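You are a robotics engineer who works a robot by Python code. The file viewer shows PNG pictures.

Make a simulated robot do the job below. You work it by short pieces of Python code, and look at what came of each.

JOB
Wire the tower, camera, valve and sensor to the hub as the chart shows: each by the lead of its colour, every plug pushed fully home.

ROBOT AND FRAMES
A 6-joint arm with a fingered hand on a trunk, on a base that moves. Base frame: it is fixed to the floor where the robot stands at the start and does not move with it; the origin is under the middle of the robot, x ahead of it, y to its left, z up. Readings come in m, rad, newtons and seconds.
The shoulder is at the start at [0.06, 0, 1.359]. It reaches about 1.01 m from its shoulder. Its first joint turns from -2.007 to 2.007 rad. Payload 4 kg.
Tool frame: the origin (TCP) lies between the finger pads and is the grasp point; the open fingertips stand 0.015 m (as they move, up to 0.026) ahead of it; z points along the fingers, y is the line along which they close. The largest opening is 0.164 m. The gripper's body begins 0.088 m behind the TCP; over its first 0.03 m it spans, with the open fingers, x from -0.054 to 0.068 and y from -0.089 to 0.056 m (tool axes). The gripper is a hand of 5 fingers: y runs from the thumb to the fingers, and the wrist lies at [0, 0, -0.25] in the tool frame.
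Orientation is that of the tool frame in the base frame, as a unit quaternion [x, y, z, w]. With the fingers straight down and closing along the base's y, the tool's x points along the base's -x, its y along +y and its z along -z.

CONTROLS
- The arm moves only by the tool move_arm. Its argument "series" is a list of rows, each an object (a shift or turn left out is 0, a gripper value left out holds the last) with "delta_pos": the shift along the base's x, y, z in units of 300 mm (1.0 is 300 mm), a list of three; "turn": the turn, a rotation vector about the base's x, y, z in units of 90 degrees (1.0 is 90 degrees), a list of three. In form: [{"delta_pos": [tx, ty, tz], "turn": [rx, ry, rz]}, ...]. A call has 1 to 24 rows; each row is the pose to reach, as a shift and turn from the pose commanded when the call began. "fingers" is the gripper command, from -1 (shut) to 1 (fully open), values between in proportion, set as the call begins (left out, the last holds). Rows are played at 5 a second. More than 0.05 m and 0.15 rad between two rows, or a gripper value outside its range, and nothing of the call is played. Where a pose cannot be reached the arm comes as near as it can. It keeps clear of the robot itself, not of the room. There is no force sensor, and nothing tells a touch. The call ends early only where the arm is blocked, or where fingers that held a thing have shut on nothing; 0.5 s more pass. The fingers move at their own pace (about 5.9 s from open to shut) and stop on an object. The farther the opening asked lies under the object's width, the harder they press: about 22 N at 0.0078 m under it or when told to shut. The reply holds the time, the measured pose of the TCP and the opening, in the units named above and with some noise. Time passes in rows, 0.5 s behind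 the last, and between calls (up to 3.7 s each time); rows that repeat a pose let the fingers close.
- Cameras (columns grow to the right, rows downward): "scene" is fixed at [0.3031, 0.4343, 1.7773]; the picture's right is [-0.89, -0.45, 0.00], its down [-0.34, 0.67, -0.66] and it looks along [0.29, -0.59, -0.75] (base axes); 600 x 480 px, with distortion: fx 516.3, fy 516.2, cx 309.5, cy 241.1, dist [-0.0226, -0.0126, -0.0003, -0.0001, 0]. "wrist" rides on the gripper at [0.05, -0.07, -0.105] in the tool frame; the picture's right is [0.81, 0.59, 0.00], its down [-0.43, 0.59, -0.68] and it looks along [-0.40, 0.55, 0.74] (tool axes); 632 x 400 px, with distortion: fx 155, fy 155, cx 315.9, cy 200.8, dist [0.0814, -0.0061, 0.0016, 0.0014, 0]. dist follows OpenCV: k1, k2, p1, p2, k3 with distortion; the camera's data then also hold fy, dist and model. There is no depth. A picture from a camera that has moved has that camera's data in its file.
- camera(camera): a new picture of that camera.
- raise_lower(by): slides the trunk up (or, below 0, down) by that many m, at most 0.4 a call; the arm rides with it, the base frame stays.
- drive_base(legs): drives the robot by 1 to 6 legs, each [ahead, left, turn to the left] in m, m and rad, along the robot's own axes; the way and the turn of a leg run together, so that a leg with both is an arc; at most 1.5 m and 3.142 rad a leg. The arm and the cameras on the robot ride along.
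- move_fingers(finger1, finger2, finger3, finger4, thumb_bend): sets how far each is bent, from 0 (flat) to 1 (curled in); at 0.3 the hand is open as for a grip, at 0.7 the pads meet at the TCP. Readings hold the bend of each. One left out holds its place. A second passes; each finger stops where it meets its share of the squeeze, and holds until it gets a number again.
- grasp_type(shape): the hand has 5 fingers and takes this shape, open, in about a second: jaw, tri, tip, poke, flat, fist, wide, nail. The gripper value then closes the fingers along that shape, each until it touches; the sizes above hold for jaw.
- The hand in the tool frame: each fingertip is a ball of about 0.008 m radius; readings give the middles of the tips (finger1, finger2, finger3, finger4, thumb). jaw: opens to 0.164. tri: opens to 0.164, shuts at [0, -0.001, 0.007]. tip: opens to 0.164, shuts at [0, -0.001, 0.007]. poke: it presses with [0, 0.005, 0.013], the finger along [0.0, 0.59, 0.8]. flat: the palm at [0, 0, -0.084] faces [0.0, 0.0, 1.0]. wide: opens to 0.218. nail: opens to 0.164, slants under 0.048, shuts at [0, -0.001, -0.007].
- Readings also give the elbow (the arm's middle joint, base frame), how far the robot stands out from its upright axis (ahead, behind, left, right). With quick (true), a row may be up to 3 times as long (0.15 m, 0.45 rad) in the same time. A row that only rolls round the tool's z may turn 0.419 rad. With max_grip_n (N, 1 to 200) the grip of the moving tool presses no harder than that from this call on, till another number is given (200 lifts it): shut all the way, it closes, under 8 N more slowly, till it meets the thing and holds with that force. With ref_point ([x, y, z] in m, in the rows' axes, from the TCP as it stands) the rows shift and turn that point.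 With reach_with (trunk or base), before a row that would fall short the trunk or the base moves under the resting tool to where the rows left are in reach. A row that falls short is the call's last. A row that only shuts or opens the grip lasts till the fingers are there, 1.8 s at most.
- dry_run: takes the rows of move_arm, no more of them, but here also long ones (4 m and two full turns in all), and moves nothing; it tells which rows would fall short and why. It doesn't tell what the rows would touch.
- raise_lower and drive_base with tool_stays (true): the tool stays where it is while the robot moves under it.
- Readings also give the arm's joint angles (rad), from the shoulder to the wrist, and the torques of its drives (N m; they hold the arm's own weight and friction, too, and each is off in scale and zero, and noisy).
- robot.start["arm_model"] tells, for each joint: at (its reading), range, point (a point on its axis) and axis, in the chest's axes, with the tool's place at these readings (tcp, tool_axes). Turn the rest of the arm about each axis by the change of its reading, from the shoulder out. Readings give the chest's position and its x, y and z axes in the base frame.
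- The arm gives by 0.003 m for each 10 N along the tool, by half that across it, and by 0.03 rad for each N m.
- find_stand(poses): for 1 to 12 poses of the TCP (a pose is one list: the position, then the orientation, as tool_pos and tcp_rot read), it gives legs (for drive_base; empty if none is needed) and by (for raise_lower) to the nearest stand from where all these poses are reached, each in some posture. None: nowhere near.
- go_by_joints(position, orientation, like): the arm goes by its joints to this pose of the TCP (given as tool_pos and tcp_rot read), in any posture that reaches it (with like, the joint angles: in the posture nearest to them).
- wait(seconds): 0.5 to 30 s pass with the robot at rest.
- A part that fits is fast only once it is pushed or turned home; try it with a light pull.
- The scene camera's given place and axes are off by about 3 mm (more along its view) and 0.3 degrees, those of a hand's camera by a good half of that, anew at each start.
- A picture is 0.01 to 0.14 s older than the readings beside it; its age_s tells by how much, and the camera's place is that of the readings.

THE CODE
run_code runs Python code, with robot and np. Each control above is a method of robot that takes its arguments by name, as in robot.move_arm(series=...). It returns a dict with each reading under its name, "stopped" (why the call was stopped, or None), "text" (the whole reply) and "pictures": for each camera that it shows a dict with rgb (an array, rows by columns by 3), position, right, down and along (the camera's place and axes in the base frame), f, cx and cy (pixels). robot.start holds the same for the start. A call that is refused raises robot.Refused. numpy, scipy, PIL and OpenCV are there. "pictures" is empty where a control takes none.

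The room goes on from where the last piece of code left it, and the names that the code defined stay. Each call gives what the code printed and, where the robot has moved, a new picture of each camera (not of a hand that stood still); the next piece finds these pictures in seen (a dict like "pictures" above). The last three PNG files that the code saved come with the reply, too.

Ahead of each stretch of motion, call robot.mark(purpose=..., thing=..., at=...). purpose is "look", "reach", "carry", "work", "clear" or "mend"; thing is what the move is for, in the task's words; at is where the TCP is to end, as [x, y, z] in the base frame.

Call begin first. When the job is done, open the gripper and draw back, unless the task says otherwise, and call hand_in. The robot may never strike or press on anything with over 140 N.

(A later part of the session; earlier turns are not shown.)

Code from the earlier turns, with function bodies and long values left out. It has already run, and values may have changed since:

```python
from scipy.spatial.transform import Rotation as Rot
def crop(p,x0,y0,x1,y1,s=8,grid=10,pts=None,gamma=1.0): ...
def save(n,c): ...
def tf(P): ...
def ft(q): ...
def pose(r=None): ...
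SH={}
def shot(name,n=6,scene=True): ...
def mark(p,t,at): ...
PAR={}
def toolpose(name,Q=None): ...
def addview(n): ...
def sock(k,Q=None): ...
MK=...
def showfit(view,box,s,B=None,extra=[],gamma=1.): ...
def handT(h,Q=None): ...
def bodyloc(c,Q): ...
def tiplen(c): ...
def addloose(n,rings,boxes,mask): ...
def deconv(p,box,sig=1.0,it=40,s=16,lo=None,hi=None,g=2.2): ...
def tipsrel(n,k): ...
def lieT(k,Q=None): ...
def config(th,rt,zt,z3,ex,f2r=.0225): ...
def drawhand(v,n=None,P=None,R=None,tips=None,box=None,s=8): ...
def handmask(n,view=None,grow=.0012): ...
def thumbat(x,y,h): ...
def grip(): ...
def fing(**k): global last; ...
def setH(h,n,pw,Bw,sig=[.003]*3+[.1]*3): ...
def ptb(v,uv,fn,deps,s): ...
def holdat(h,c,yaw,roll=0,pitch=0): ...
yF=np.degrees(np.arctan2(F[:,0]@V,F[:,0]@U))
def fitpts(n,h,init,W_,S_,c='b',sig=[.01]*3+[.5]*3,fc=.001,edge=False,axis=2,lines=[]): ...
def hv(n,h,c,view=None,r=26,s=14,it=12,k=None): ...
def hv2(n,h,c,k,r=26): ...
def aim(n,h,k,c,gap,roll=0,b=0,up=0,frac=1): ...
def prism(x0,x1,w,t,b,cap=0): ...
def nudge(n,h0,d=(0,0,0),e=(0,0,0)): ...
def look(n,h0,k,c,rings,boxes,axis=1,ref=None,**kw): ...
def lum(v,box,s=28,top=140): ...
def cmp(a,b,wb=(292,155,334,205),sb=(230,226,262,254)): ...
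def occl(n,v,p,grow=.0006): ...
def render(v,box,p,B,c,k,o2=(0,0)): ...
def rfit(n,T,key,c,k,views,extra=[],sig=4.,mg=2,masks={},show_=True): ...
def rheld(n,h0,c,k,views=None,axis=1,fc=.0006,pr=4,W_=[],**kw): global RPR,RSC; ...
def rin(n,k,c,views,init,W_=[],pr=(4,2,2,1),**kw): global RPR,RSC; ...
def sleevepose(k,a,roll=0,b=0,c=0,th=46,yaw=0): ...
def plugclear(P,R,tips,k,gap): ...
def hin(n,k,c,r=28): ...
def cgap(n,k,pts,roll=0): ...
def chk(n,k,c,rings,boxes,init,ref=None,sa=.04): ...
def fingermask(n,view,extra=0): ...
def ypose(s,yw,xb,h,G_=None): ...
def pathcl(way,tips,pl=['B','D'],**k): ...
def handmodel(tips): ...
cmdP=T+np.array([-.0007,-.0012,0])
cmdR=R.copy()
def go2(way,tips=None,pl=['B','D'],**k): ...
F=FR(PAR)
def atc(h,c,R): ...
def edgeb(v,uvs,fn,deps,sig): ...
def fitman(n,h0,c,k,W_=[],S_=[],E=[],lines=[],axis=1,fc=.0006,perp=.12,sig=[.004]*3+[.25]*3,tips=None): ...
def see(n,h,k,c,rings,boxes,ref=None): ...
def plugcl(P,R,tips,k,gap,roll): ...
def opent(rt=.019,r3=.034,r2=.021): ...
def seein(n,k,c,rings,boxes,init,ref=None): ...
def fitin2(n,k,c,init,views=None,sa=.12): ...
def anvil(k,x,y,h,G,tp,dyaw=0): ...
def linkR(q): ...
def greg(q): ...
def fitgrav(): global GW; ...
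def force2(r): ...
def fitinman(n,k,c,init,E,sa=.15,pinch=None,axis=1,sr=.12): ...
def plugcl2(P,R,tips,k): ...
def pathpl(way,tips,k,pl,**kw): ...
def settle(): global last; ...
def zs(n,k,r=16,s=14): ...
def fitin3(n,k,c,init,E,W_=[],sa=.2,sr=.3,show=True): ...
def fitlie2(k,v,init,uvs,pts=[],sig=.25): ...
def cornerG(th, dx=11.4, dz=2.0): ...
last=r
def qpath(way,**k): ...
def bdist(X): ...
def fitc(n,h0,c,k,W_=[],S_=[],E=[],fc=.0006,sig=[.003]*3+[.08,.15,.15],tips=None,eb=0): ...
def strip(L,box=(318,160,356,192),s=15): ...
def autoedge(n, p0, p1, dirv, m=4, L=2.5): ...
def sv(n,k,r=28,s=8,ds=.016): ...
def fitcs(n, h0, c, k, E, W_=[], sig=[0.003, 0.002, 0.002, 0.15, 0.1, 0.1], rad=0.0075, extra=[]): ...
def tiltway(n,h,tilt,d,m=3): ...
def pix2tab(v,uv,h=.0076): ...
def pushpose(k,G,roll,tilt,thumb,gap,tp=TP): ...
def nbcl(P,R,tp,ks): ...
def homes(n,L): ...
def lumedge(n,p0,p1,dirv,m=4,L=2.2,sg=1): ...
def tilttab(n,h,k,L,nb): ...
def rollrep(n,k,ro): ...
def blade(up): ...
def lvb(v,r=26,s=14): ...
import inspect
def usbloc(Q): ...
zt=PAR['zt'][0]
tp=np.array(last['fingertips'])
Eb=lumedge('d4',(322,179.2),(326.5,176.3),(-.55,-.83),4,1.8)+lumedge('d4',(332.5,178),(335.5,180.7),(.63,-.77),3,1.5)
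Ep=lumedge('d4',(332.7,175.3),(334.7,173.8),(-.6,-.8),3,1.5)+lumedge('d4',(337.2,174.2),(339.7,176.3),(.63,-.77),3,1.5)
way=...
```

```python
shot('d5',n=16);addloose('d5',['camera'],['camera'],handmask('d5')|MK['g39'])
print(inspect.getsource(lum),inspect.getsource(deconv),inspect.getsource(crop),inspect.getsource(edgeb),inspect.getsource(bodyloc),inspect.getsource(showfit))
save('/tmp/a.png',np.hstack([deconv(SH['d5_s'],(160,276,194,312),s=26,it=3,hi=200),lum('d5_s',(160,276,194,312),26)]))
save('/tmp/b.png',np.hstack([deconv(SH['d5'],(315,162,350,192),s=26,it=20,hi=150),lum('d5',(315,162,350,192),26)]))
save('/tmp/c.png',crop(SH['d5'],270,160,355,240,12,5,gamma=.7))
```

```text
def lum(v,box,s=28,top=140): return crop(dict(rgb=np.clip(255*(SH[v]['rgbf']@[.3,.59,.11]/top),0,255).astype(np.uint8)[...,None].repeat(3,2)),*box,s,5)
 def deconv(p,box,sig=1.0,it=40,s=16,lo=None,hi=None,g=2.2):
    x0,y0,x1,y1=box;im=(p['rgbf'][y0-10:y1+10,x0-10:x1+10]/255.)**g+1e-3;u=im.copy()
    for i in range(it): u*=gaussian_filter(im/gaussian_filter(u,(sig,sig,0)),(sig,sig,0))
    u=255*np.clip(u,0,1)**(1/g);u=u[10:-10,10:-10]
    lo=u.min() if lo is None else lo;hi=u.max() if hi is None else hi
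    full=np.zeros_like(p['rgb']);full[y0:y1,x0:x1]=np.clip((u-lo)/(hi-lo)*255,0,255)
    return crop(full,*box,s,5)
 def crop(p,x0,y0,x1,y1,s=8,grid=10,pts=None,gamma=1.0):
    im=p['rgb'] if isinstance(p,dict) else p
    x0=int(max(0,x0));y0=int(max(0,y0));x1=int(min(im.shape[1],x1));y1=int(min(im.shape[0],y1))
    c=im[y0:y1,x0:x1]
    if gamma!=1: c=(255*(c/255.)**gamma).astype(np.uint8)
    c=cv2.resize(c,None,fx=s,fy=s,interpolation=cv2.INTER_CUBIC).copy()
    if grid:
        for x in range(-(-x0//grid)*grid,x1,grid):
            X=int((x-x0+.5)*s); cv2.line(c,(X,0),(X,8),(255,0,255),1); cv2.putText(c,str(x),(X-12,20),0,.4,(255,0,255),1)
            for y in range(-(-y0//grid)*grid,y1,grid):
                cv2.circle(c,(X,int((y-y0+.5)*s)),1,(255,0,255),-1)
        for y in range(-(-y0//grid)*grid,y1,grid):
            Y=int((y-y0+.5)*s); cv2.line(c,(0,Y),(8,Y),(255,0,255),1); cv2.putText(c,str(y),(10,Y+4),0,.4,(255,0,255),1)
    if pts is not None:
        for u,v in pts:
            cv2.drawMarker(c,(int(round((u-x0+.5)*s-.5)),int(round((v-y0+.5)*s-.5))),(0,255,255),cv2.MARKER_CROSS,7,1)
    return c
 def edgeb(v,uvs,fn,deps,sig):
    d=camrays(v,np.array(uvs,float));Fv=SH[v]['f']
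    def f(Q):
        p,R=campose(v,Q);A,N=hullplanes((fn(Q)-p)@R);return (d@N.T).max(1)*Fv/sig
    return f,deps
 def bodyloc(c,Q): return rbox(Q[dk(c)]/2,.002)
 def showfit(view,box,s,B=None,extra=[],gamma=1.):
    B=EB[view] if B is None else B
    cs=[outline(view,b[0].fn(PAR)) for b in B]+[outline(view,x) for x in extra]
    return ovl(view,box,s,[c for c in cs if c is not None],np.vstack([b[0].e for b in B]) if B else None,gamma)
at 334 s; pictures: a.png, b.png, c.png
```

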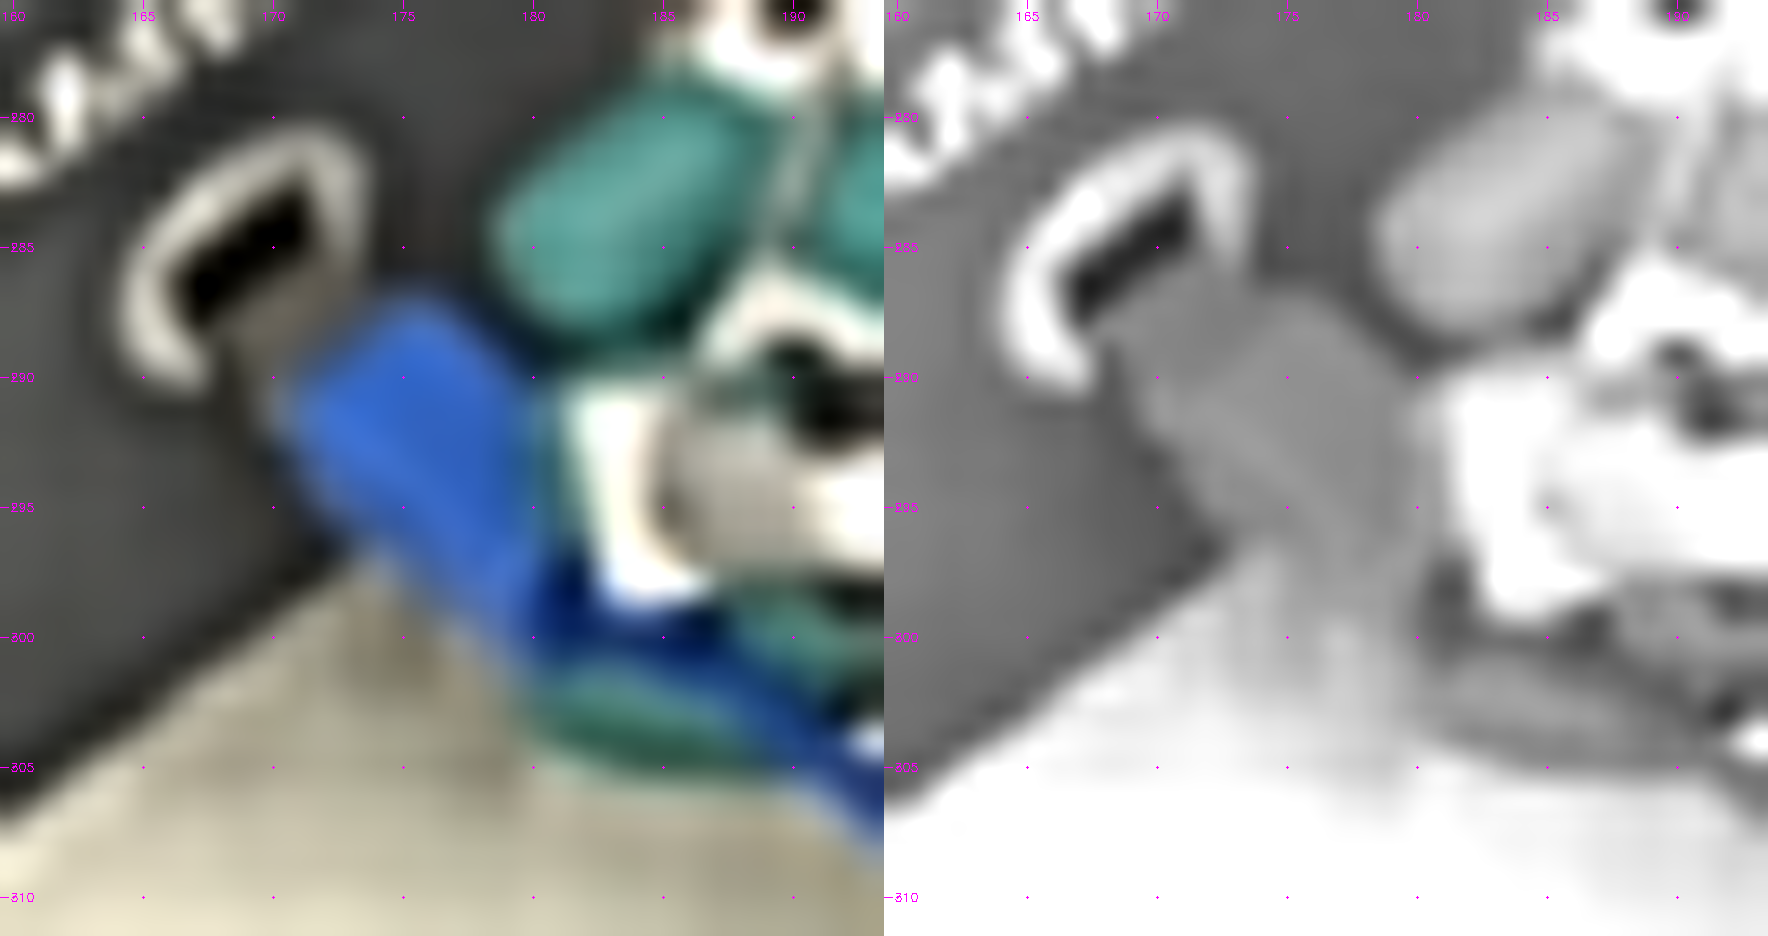

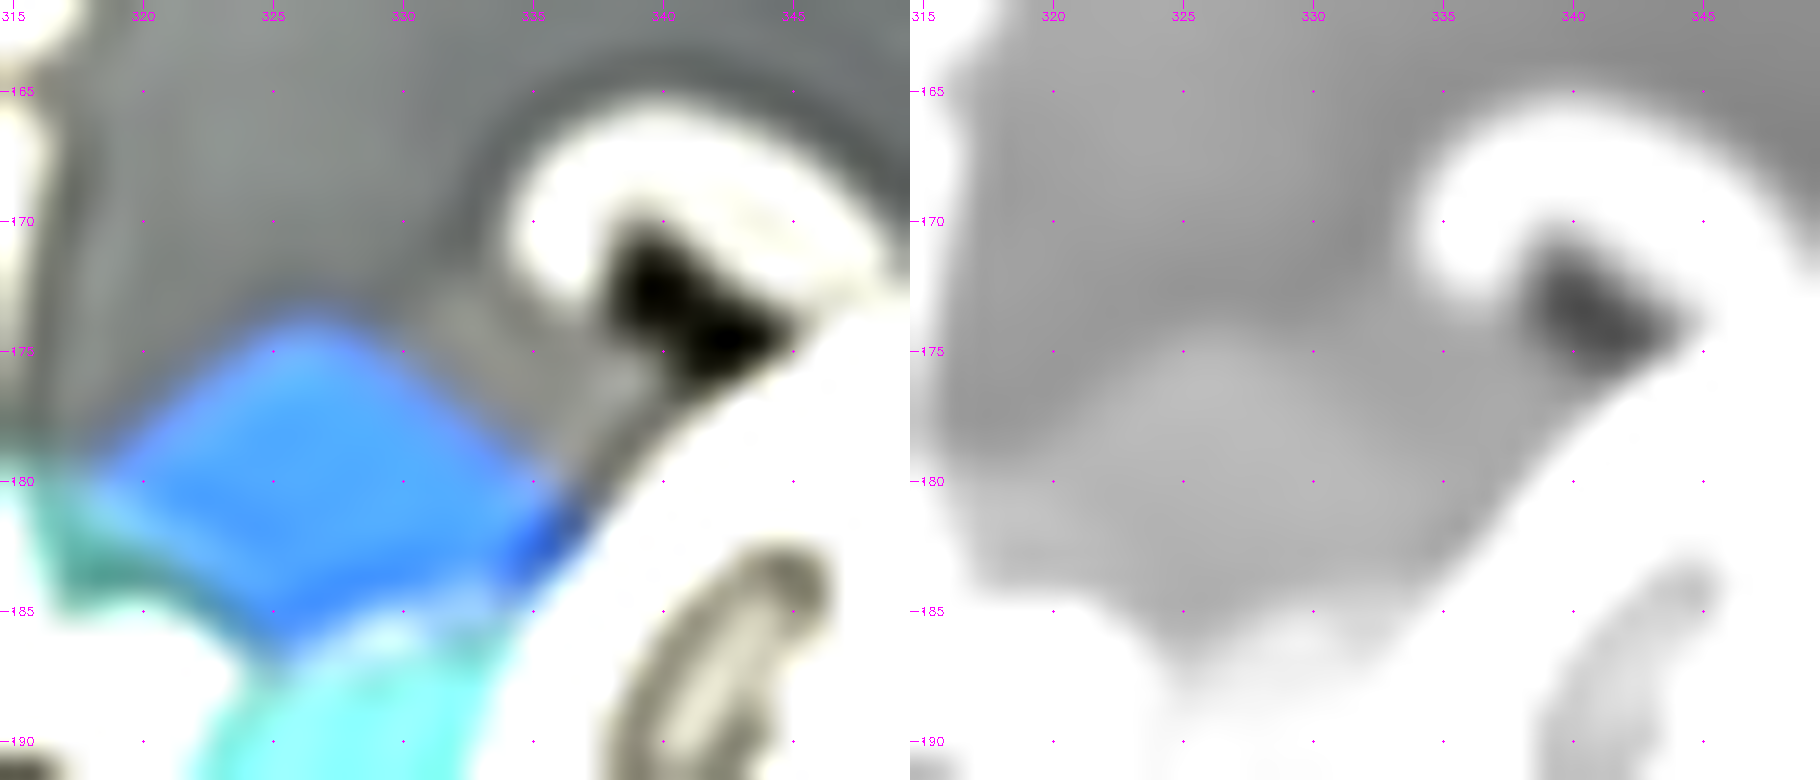

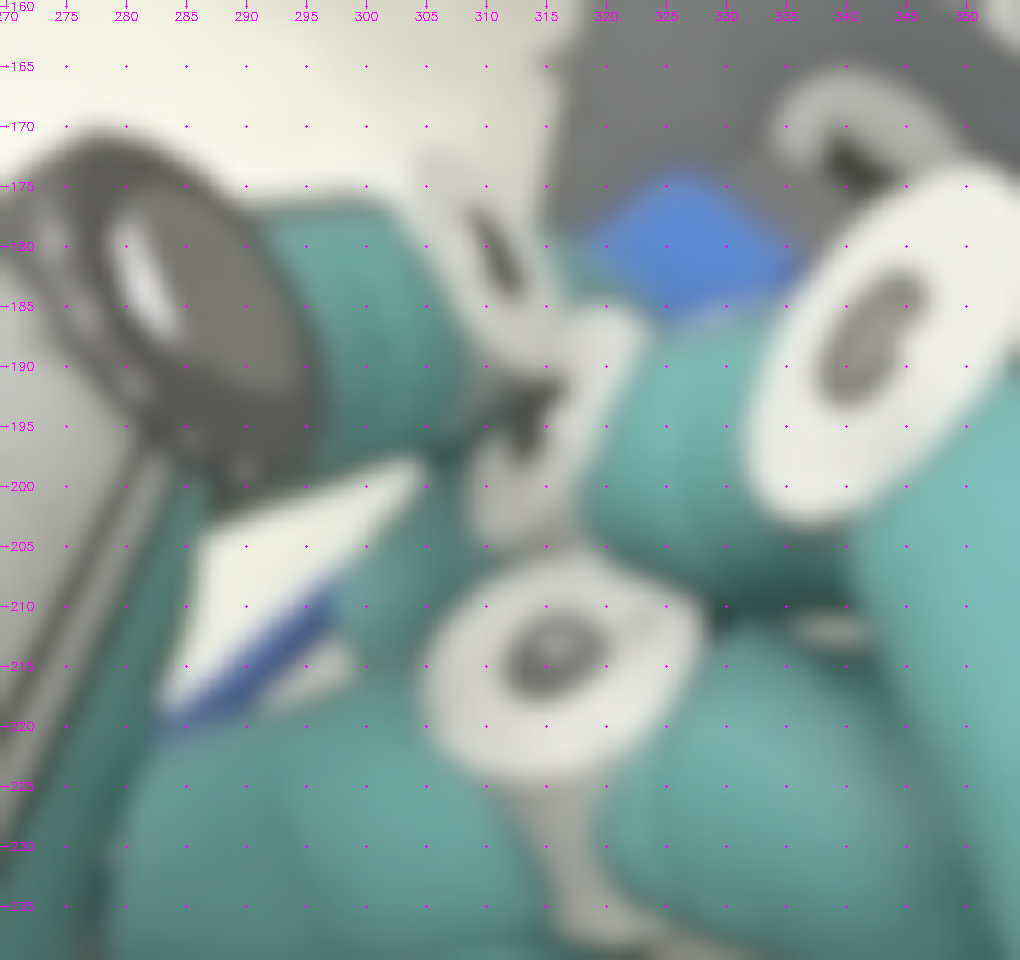

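```python
Ew=autoedge('d5',(320.5,178),(324,175.2),(-.62,-.78),4,2)+autoedge('d5',(329,175.2),(334,179),(.6,-.8),4,2)
Ew2=lumedge('d5',(321,177.5),(324,175.2),(-.62,-.78),4,2,sg=-1)
Epw=lumedge('d5',(335.3,172.7),(336.2,173.4),(.6,-.8),2,1.5)+lumedge('d5',(339,175.3),(340.2,176.1),(.55,-.83),2,1.5,sg=-1)
Es=autoedge('d5_s',(171.7,289.1),(174,287.3),(-.6,-.8),3,2)+lumedge('d5_s',(177.2,287.4),(178.6,288.8),(.7,-.7),2,1,sg=-1)+lumedge('d5_s',(170.5,293.2),(171.1,294.4),(-.9,.42),2,1.3,sg=-1)+autoedge('d5_s',(173.5,297),(178,301),(-.68,.73),4,2)
Eps=lumedge('d5_s',(168.3,287.4),(170.8,285.5),(-.6,-.8),3,1.2,sg=-1)+lumedge('d5_s',(167.5,289.2),(167.7,289.8),(-.95,.3),2,1.2)
for e in(Ew,Ew2,Epw,Es,Eps): print(np.array(e).tolist())
fitc('d5','Hd4','b','camera',E=[('','body',Ew,.35),('','pin',Epw,.35)],sig=[.001,.001,.001,.1,.15,.1]);h1=PAR['Hd5'].copy()
fitc('d5','Hd4','b','camera',E=[('_s','body',Es,.25),('_s','pin',Eps,.25)],sig=[.001,.001,.001,.1,.15,.1]);h2=PAR['Hd5'].copy()
fitc('d5','Hd4','b','camera',E=[('','body',Ew,.35),('','pin',Epw,.35),('_s','body',Es,.25),('_s','pin',Eps,.25)],sig=[.002,.002,.002,.1,.15,.1])
hv2('d5','Hd5','b','camera')
```

```text
[[320.44, 177.92], [321.63, 177.02], [322.82, 176.11], [324.03, 175.24], [328.94, 175.28], [330.61, 176.54], [332.27, 177.82], [333.92, 179.11]]
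[[320.96, 177.45], [321.91, 176.62], [322.91, 175.85], [323.96, 175.15]]
[[335.41, 172.55], [336.22, 173.37], [339.34, 174.78], [340.47, 175.7]]
[[172.0, 289.5], [173.14, 288.59], [174.28, 287.67], [177.04, 287.56], [178.55, 288.85], [170.74, 293.09], [171.28, 294.32], [173.97, 296.5], [175.55, 297.75], [177.07, 299.06], [178.63, 300.33]]
[[168.17, 287.22], [169.41, 286.26], [170.71, 285.39], [167.34, 289.25], [167.53, 289.85]]
Hd5 [  2.9 -14.   -0.1] [27.3  8.2 -7.6] sd [0.4 0.3 0.5] [3.8 3.  1.6] 
 res [[0.5, 0.3, 0.1, -0.2, 0.7, 0.4, -0.0, -0.4], [-0.2, -0.9, 0.6, 0.1], [0.1, -0.3]]
 tips in plug f1,f2,f3,th [[-33.5, 6.0, 9.4], [0.5, 10.6, 16.6], [-9.3, -15.1, 0.8], [-17.7, 14.0, 5.1]] world ypr [ 6.2 -0.  89. ]
tip - socket (in, left, up) mm [-6.64  3.95  0.73] yaw,pitch,roll [ 6.2 -0.  89. ] T [ 1.1 -0.4  0.7  0.4  0.2 -0.1]
Hd5 [  2.7 -13.9  -0.2] [28.8  5.9 -7.3] sd [0.5 0.5 0.3] [2.9 1.2 2. ] 
 res [[-0.2, -0.3, -0.4, 0.1, -0.3, 1.1, 0.5, -0.5, -0.4, 0.1, 0.3], [0.5, 0.3, -0.3, -0.1, -0.1], [-0.4, 0.0]]
 tips in plug f1,f2,f3,th [[-32.8, 7.1, 10.5], [1.6, 11.0, 16.5], [-9.4, -14.8, 1.7], [-16.9, 14.6, 5.5]] world ypr [ 4.2 -1.3 90.5]
tip - socket (in, left, up) mm [-6.84  3.19  1.3 ] yaw,pitch,roll [ 4.2 -1.3 90.5] T [ 1.1 -0.4  0.7  0.4  0.2 -0.1]
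Hd5 [  2.8 -13.8  -0.3] [27.5  5.9 -8.1] sd [0.3 0.3 0.3] [2.4 1.  1.1] 
 res [[0.2, 0.1, 0.1, 0.0, 0.5, 0.3, 0.2, -0.0], [-0.6, -1.2, 0.6, 0.3], [-0.3, -0.5, -0.6, 0.4, 0.0, 0.8, 0.5, -0.6, -0.5, -0.1, 0.1], [0.6, 0.3, -0.3, -0.2, -0.1], [-0.1, -0.4]]
 tips in plug f1,f2,f3,th [[-32.9, 6.4, 11.0], [1.5, 10.6, 16.8], [-9.3, -15.1, 1.6], [-17.2, 14.2, 6.0]] world ypr [ 3.8 -0.6 89.4]
tip - socket (in, left, up) mm [-6.73  3.18  1.05] yaw,pitch,roll [ 3.8 -0.6 89.4] T [ 1.1 -0.4  0.7  0.4  0.2 -0.1]
at 334 s; pictures: a.png
```

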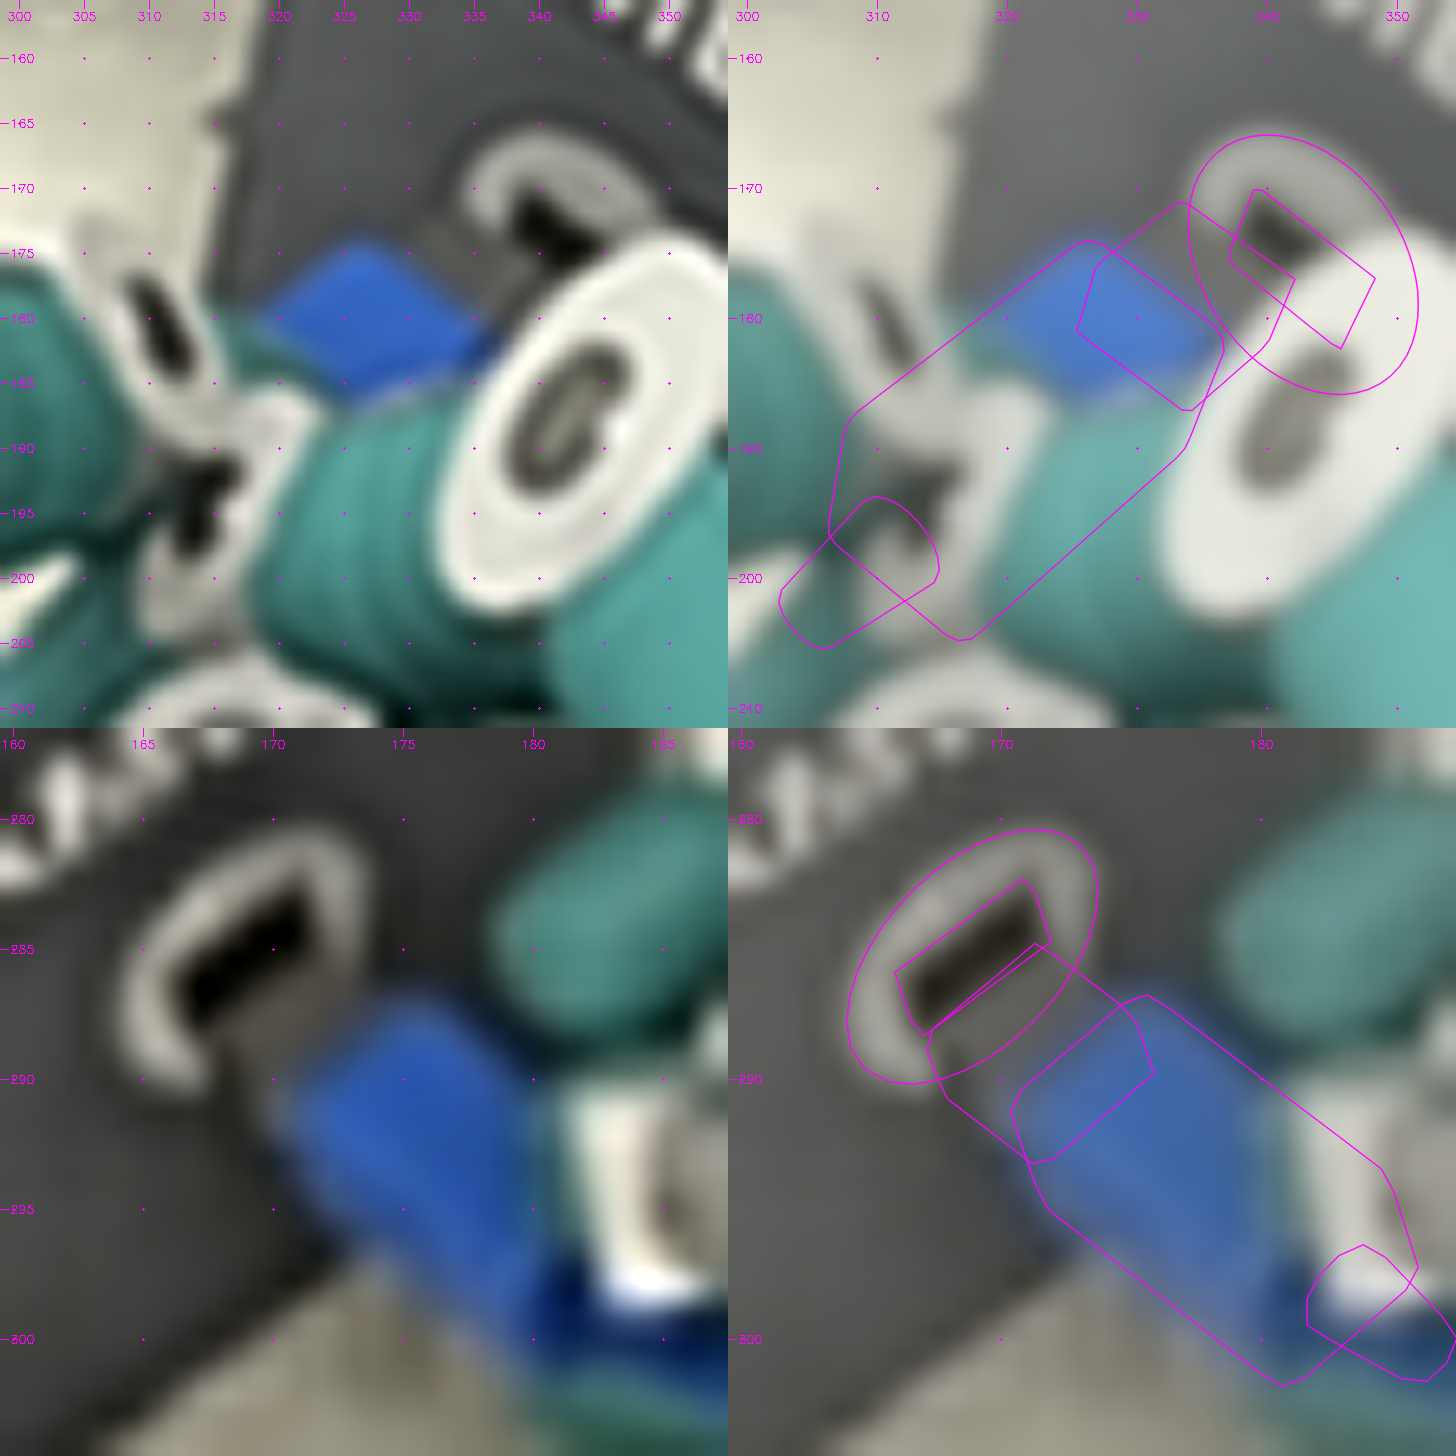

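```python
Pd,Rd=aim('d5','Hd5','camera','b',.0017,90)
Rq=Rot.from_euler('z',-.7,degrees=True).as_matrix();tipw_=Pd+Rd@(handT('Hd5')[0]+handT('Hd5')[1][:,0]*tiplen('b'))
Pd,Rd=tipw_+Rq@(Pd-tipw_),Rq@Rd
print((Pd-cmdP)@F*1e3)
mark('work','push blue plug into the camera socket',Pd+F@[.024,0,0])
go2([(Pd,Rd)],tp,['A','B'],step=.002,rstep=.03);grip()
see('d6','Hd5','camera','b',['camera'],['camera'],'d5');print(force2(last));tipsrel('d6','camera')
```

```text
[ 4.81127236  0.08084711 -0.61743497]
{'table': (8.6, 'f3', 2), 'camera': (19.9, 'f2', 2)}
3 rows min [0.27 0.04 0.   2.   1.79 0.68 0.24] max [0.3  0.06 0.   2.03 1.89 0.76 0.28] maxstep 0.04 err 0.0
3 rows min [0.27 0.04 0.   2.   1.79 0.68 0.24] max [0.3  0.06 0.   2.03 1.89 0.76 0.28] maxstep 0.04 err 0.0
 rows 3 err mm uvz [ 0.  -0.7 -0.8] mrad [-0.4  7.1  1.2]
bend [0.83, 0.63, 0.58, 1.0, 0.78] f3 [-17.7  21.9  13.3] r28.2 th [ 0.1  1.9 -1.6] d30.6
force [-0.2  0.1  0.1]
tip - socket (in, left, up) mm [-2.47 -0.12 -0.55] yaw,pitch,roll [-0.4  0.2 90.1] T [-0.2 -0.   0.7 -0.   0.1 -0.3]
[-0.3 -0.7  0. ]
d6 tips rel. socket f1,f2,f3,th [[-61.9, -10.7, 6.0], [-27.6, -16.8, 10.1], [-38.3, -1.5, -15.5], [-46.1, -5.9, 13.8]] mid [-42.2  -3.7  -0.8]
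at 335 s; pictures: scene, wrist, a.png, b.png
```

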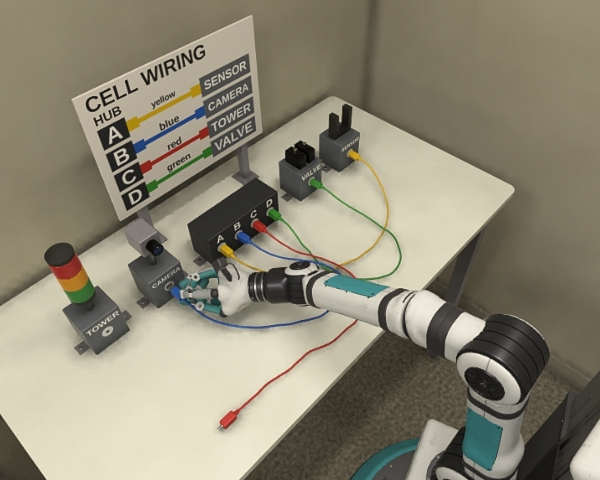

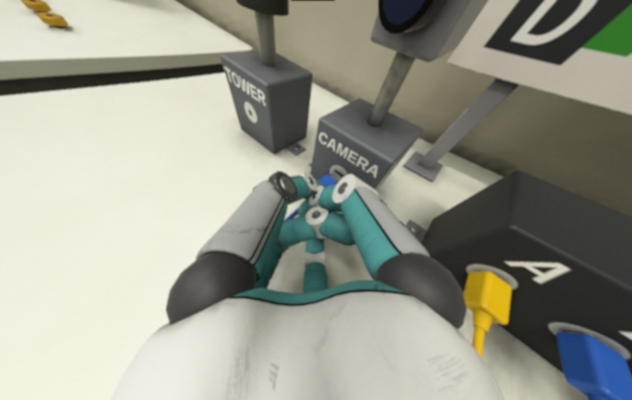

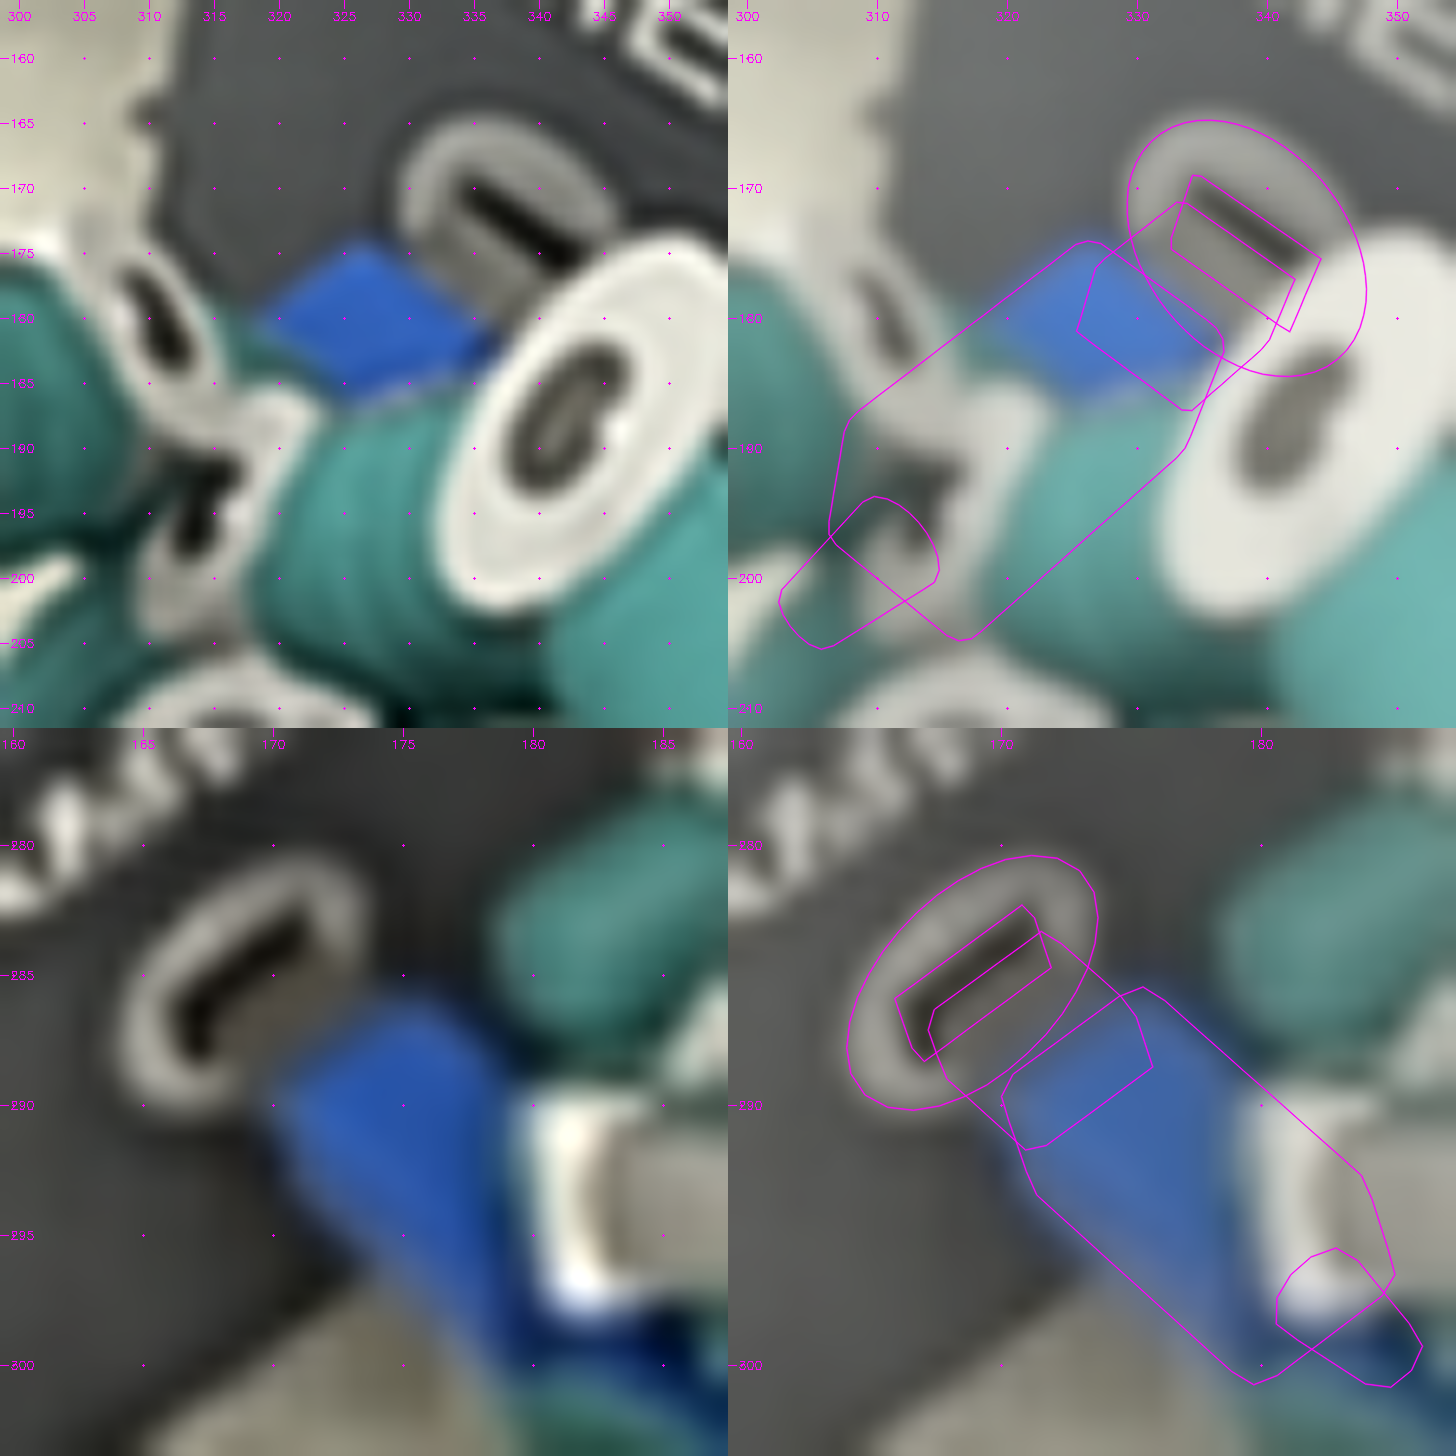

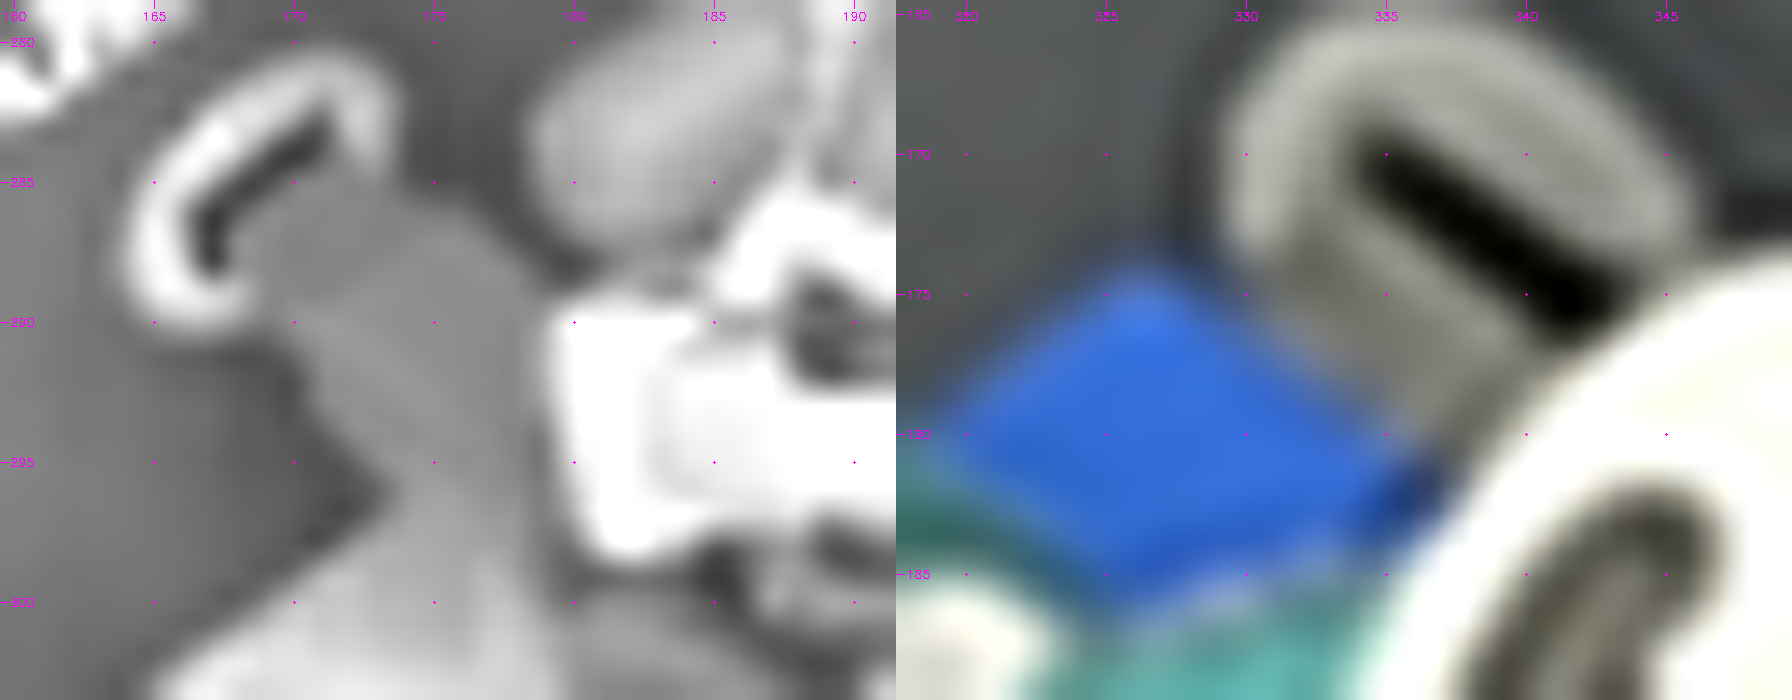

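```python
Ew=autoedge('d6',(320.5,178),(324,175.2),(-.62,-.78),4,2)+autoedge('d6',(329,175.2),(334,179),(.6,-.8),4,2)
Epw=lumedge('d6',(335,172.2),(340,175.8),(.58,-.8),4,1.2,sg=-1)+lumedge('d6',(331.2,172.8),(331.3,172.8),(-.7,-.7),1,1.5)
Es=autoedge('d6_s',(171.3,288.1),(173.7,286.3),(-.6,-.8),3,2)+lumedge('d6_s',(176.6,286.3),(178,287.7),(.7,-.7),2,1,sg=-1)+lumedge('d6_s',(170.2,291.6),(170.5,292.6),(-.94,.35),2,1.3,sg=-1)+lumedge('d6_s',(171.5,294.2),(172.7,295.2),(-.68,.73),2,1.3,sg=-1)+autoedge('d6_s',(174,296.3),(177.5,299.5),(-.68,.73),4,2)
Eps=lumedge('d6_s',(168.3,285.9),(170.3,284.5),(-.6,-.8),3,1.,sg=-1)+lumedge('d6_s',(167.6,287),(167.7,287.7),(-.95,.2),2,1.,sg=-1)
for e in(Ew,Epw,Es,Eps): print(np.array(e).tolist())
fitc('d6','Hd5','b','camera',E=[('','body',Ew,.35),('','pin',Epw,.35)],sig=[.0006]*3+[.05,.04,.03])
fitc('d6','Hd5','b','camera',E=[('_s','body',Es,.25),('_s','pin',Eps,.25)],sig=[.001]*3+[.05,.04,.03])
fitc('d6','Hd5','b','camera',E=[('','body',Ew,.35),('','pin',Epw,.35),('_s','body',Es,.25),('_s','pin',Eps,.25)],sig=[.001]*3+[.05,.04,.03])
print(tf(np.array(SH['d6']['r']['tool_pos'] if 'tool_pos' in SH['d6']['r'] else pose()[0]))*1e3);print((toolpose('d6')[0]-toolpose('d5')[0])@F*1e3)
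```

```text
[[320.49, 177.99], [321.68, 177.08], [322.86, 176.17], [324.08, 175.3], [328.93, 175.29], [330.54, 176.63], [332.16, 177.96], [333.82, 179.24]]
[[335.14, 172.01], [336.81, 173.2], [338.46, 174.43], [340.1, 175.66], [331.37, 172.97]]
[[171.52, 288.39], [172.7, 287.47], [173.92, 286.59], [176.54, 286.36], [178.02, 287.68], [170.43, 291.52], [170.58, 292.57], [171.57, 294.12], [172.67, 295.23], [174.3, 295.98], [175.5, 297.01], [176.58, 298.17], [177.62, 299.37]]
[[168.38, 286.01], [169.35, 285.27], [170.35, 284.56], [167.64, 286.99], [167.7, 287.7]]
Hd6 [  2.8 -13.7  -0.4] [28.   4.8 -8.6] sd [0.3 0.3 0.4] [2.3 1.3 0.9] 
 res [[0.0, 0.1, 0.2, 0.2, 0.3, 0.0, -0.2, -0.2], [-0.0, 0.1, 0.0, -0.0, -0.5], [-0.2, -0.3]]
 tips in plug f1,f2,f3,th [[-32.6, 6.6, 11.7], [1.8, 10.8, 16.8], [-9.3, -15.0, 2.0], [-17.0, 14.3, 6.4]] world ypr [-1.5  0.1 90.5]
tip - socket (in, left, up) mm [-2.47 -0.56 -0.56] yaw,pitch,roll [-1.5  0.1 90.5] T [-0.2 -0.   0.7 -0.   0.1 -0.3]
Hd6 [  2.4 -13.9  -0.6] [28.2  5.8 -8.9] sd [0.4 0.4 0.2] [2.1 1.  1.3] 
 res [[-0.3, -0.0, 0.0, -0.2, -0.2, 0.8, 1.5, 0.9, 1.2, -0.9, -1.0, -0.6, 0.1], [-0.1, 0.0, 0.0, -1.4, -0.8], [-0.4, -0.3]]
 tips in plug f1,f2,f3,th [[-32.5, 6.4, 11.3], [1.8, 11.1, 16.8], [-8.8, -14.9, 2.0], [-16.9, 14.4, 6.1]] world ypr [-0.7  0.8 90.8]
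tip - socket (in, left, up) mm [-2.81 -0.14 -1.11] yaw,pitch,roll [-0.7  0.8 90.8] T [-0.2 -0.   0.7 -0.   0.1 -0.3]
Hd6 [  2.6 -13.7  -0.5] [28.3  5.  -8.7] sd [0.3 0.3 0.2] [1.8 0.9 0.8] 
 res [[-0.1, 0.0, 0.1, 0.0, 0.6, 0.4, 0.2, 0.1], [0.4, 0.5, 0.5, 0.4, -0.7], [-0.9, -0.6, -0.5, -0.5, -0.3, 0.7, 1.4, 1.2, 1.4, -0.8, -1.0, -0.7, -0.1], [-1.0, -0.8, -0.7, -1.2, -0.6], [-0.3, -0.3]]
 tips in plug f1,f2,f3,th [[-32.6, 6.6, 11.7], [1.9, 11.0, 16.9], [-9.1, -14.9, 2.2], [-17.0, 14.4, 6.3]] world ypr [-1.4  0.3 90.8]
tip - socket (in, left, up) mm [-2.57 -0.39 -0.7 ] yaw,pitch,roll [-1.4  0.3 90.8] T [-0.2 -0.   0.7 -0.   0.1 -0.3]
[775.81764179 211.32883544 919.3       ]
[ 4.1232192  -0.31785251 -1.00327524]
at 335 s; pictures: none, as the robot has not moved
```

```python
go2([(cmdP+F@[.0015,.00035,.0006],cmdR),(cmdP+F@[.0052,.00035,.0006],cmdR)],step=.0017);grip()
see('d7','Hd6','camera','b',['camera'],['camera'],'d6');print(force2(last));tipsrel('d7','camera')
```

```text
4 rows min [0.27 0.04 0.   2.01 1.87 0.67 0.24] max [0.27 0.06 0.   2.03 1.88 0.68 0.26] maxstep 0.02 err 0.0
 rows 4 err mm uvz [-1.1  0.5 -0.6] mrad [-1.8  9.   3.8]
bend [0.84, 0.63, 0.58, 1.0, 0.75] f3 [-18.8  20.8  13.5] r28.0 th [ 0.1  1.9 -1.6] d30.7
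force [2.5 0.4 0.6]
tip - socket (in, left, up) mm [ 2.64  0.13 -0.04] yaw,pitch,roll [-1.5  0.4 90.8] T [ 0.7 -1.2  0.6  0.2  0.  -0.3]
[ 1.6 -0.1  0.1]
d7 tips rel. socket f1,f2,f3,th [[-56.7, -10.1, 6.8], [-22.4, -16.2, 10.8], [-33.9, 0.4, -14.8], [-40.9, -5.3, 14.5]] mid [-37.4  -2.4  -0.1]
at 337 s; pictures: scene, wrist, a.png, b.png
```

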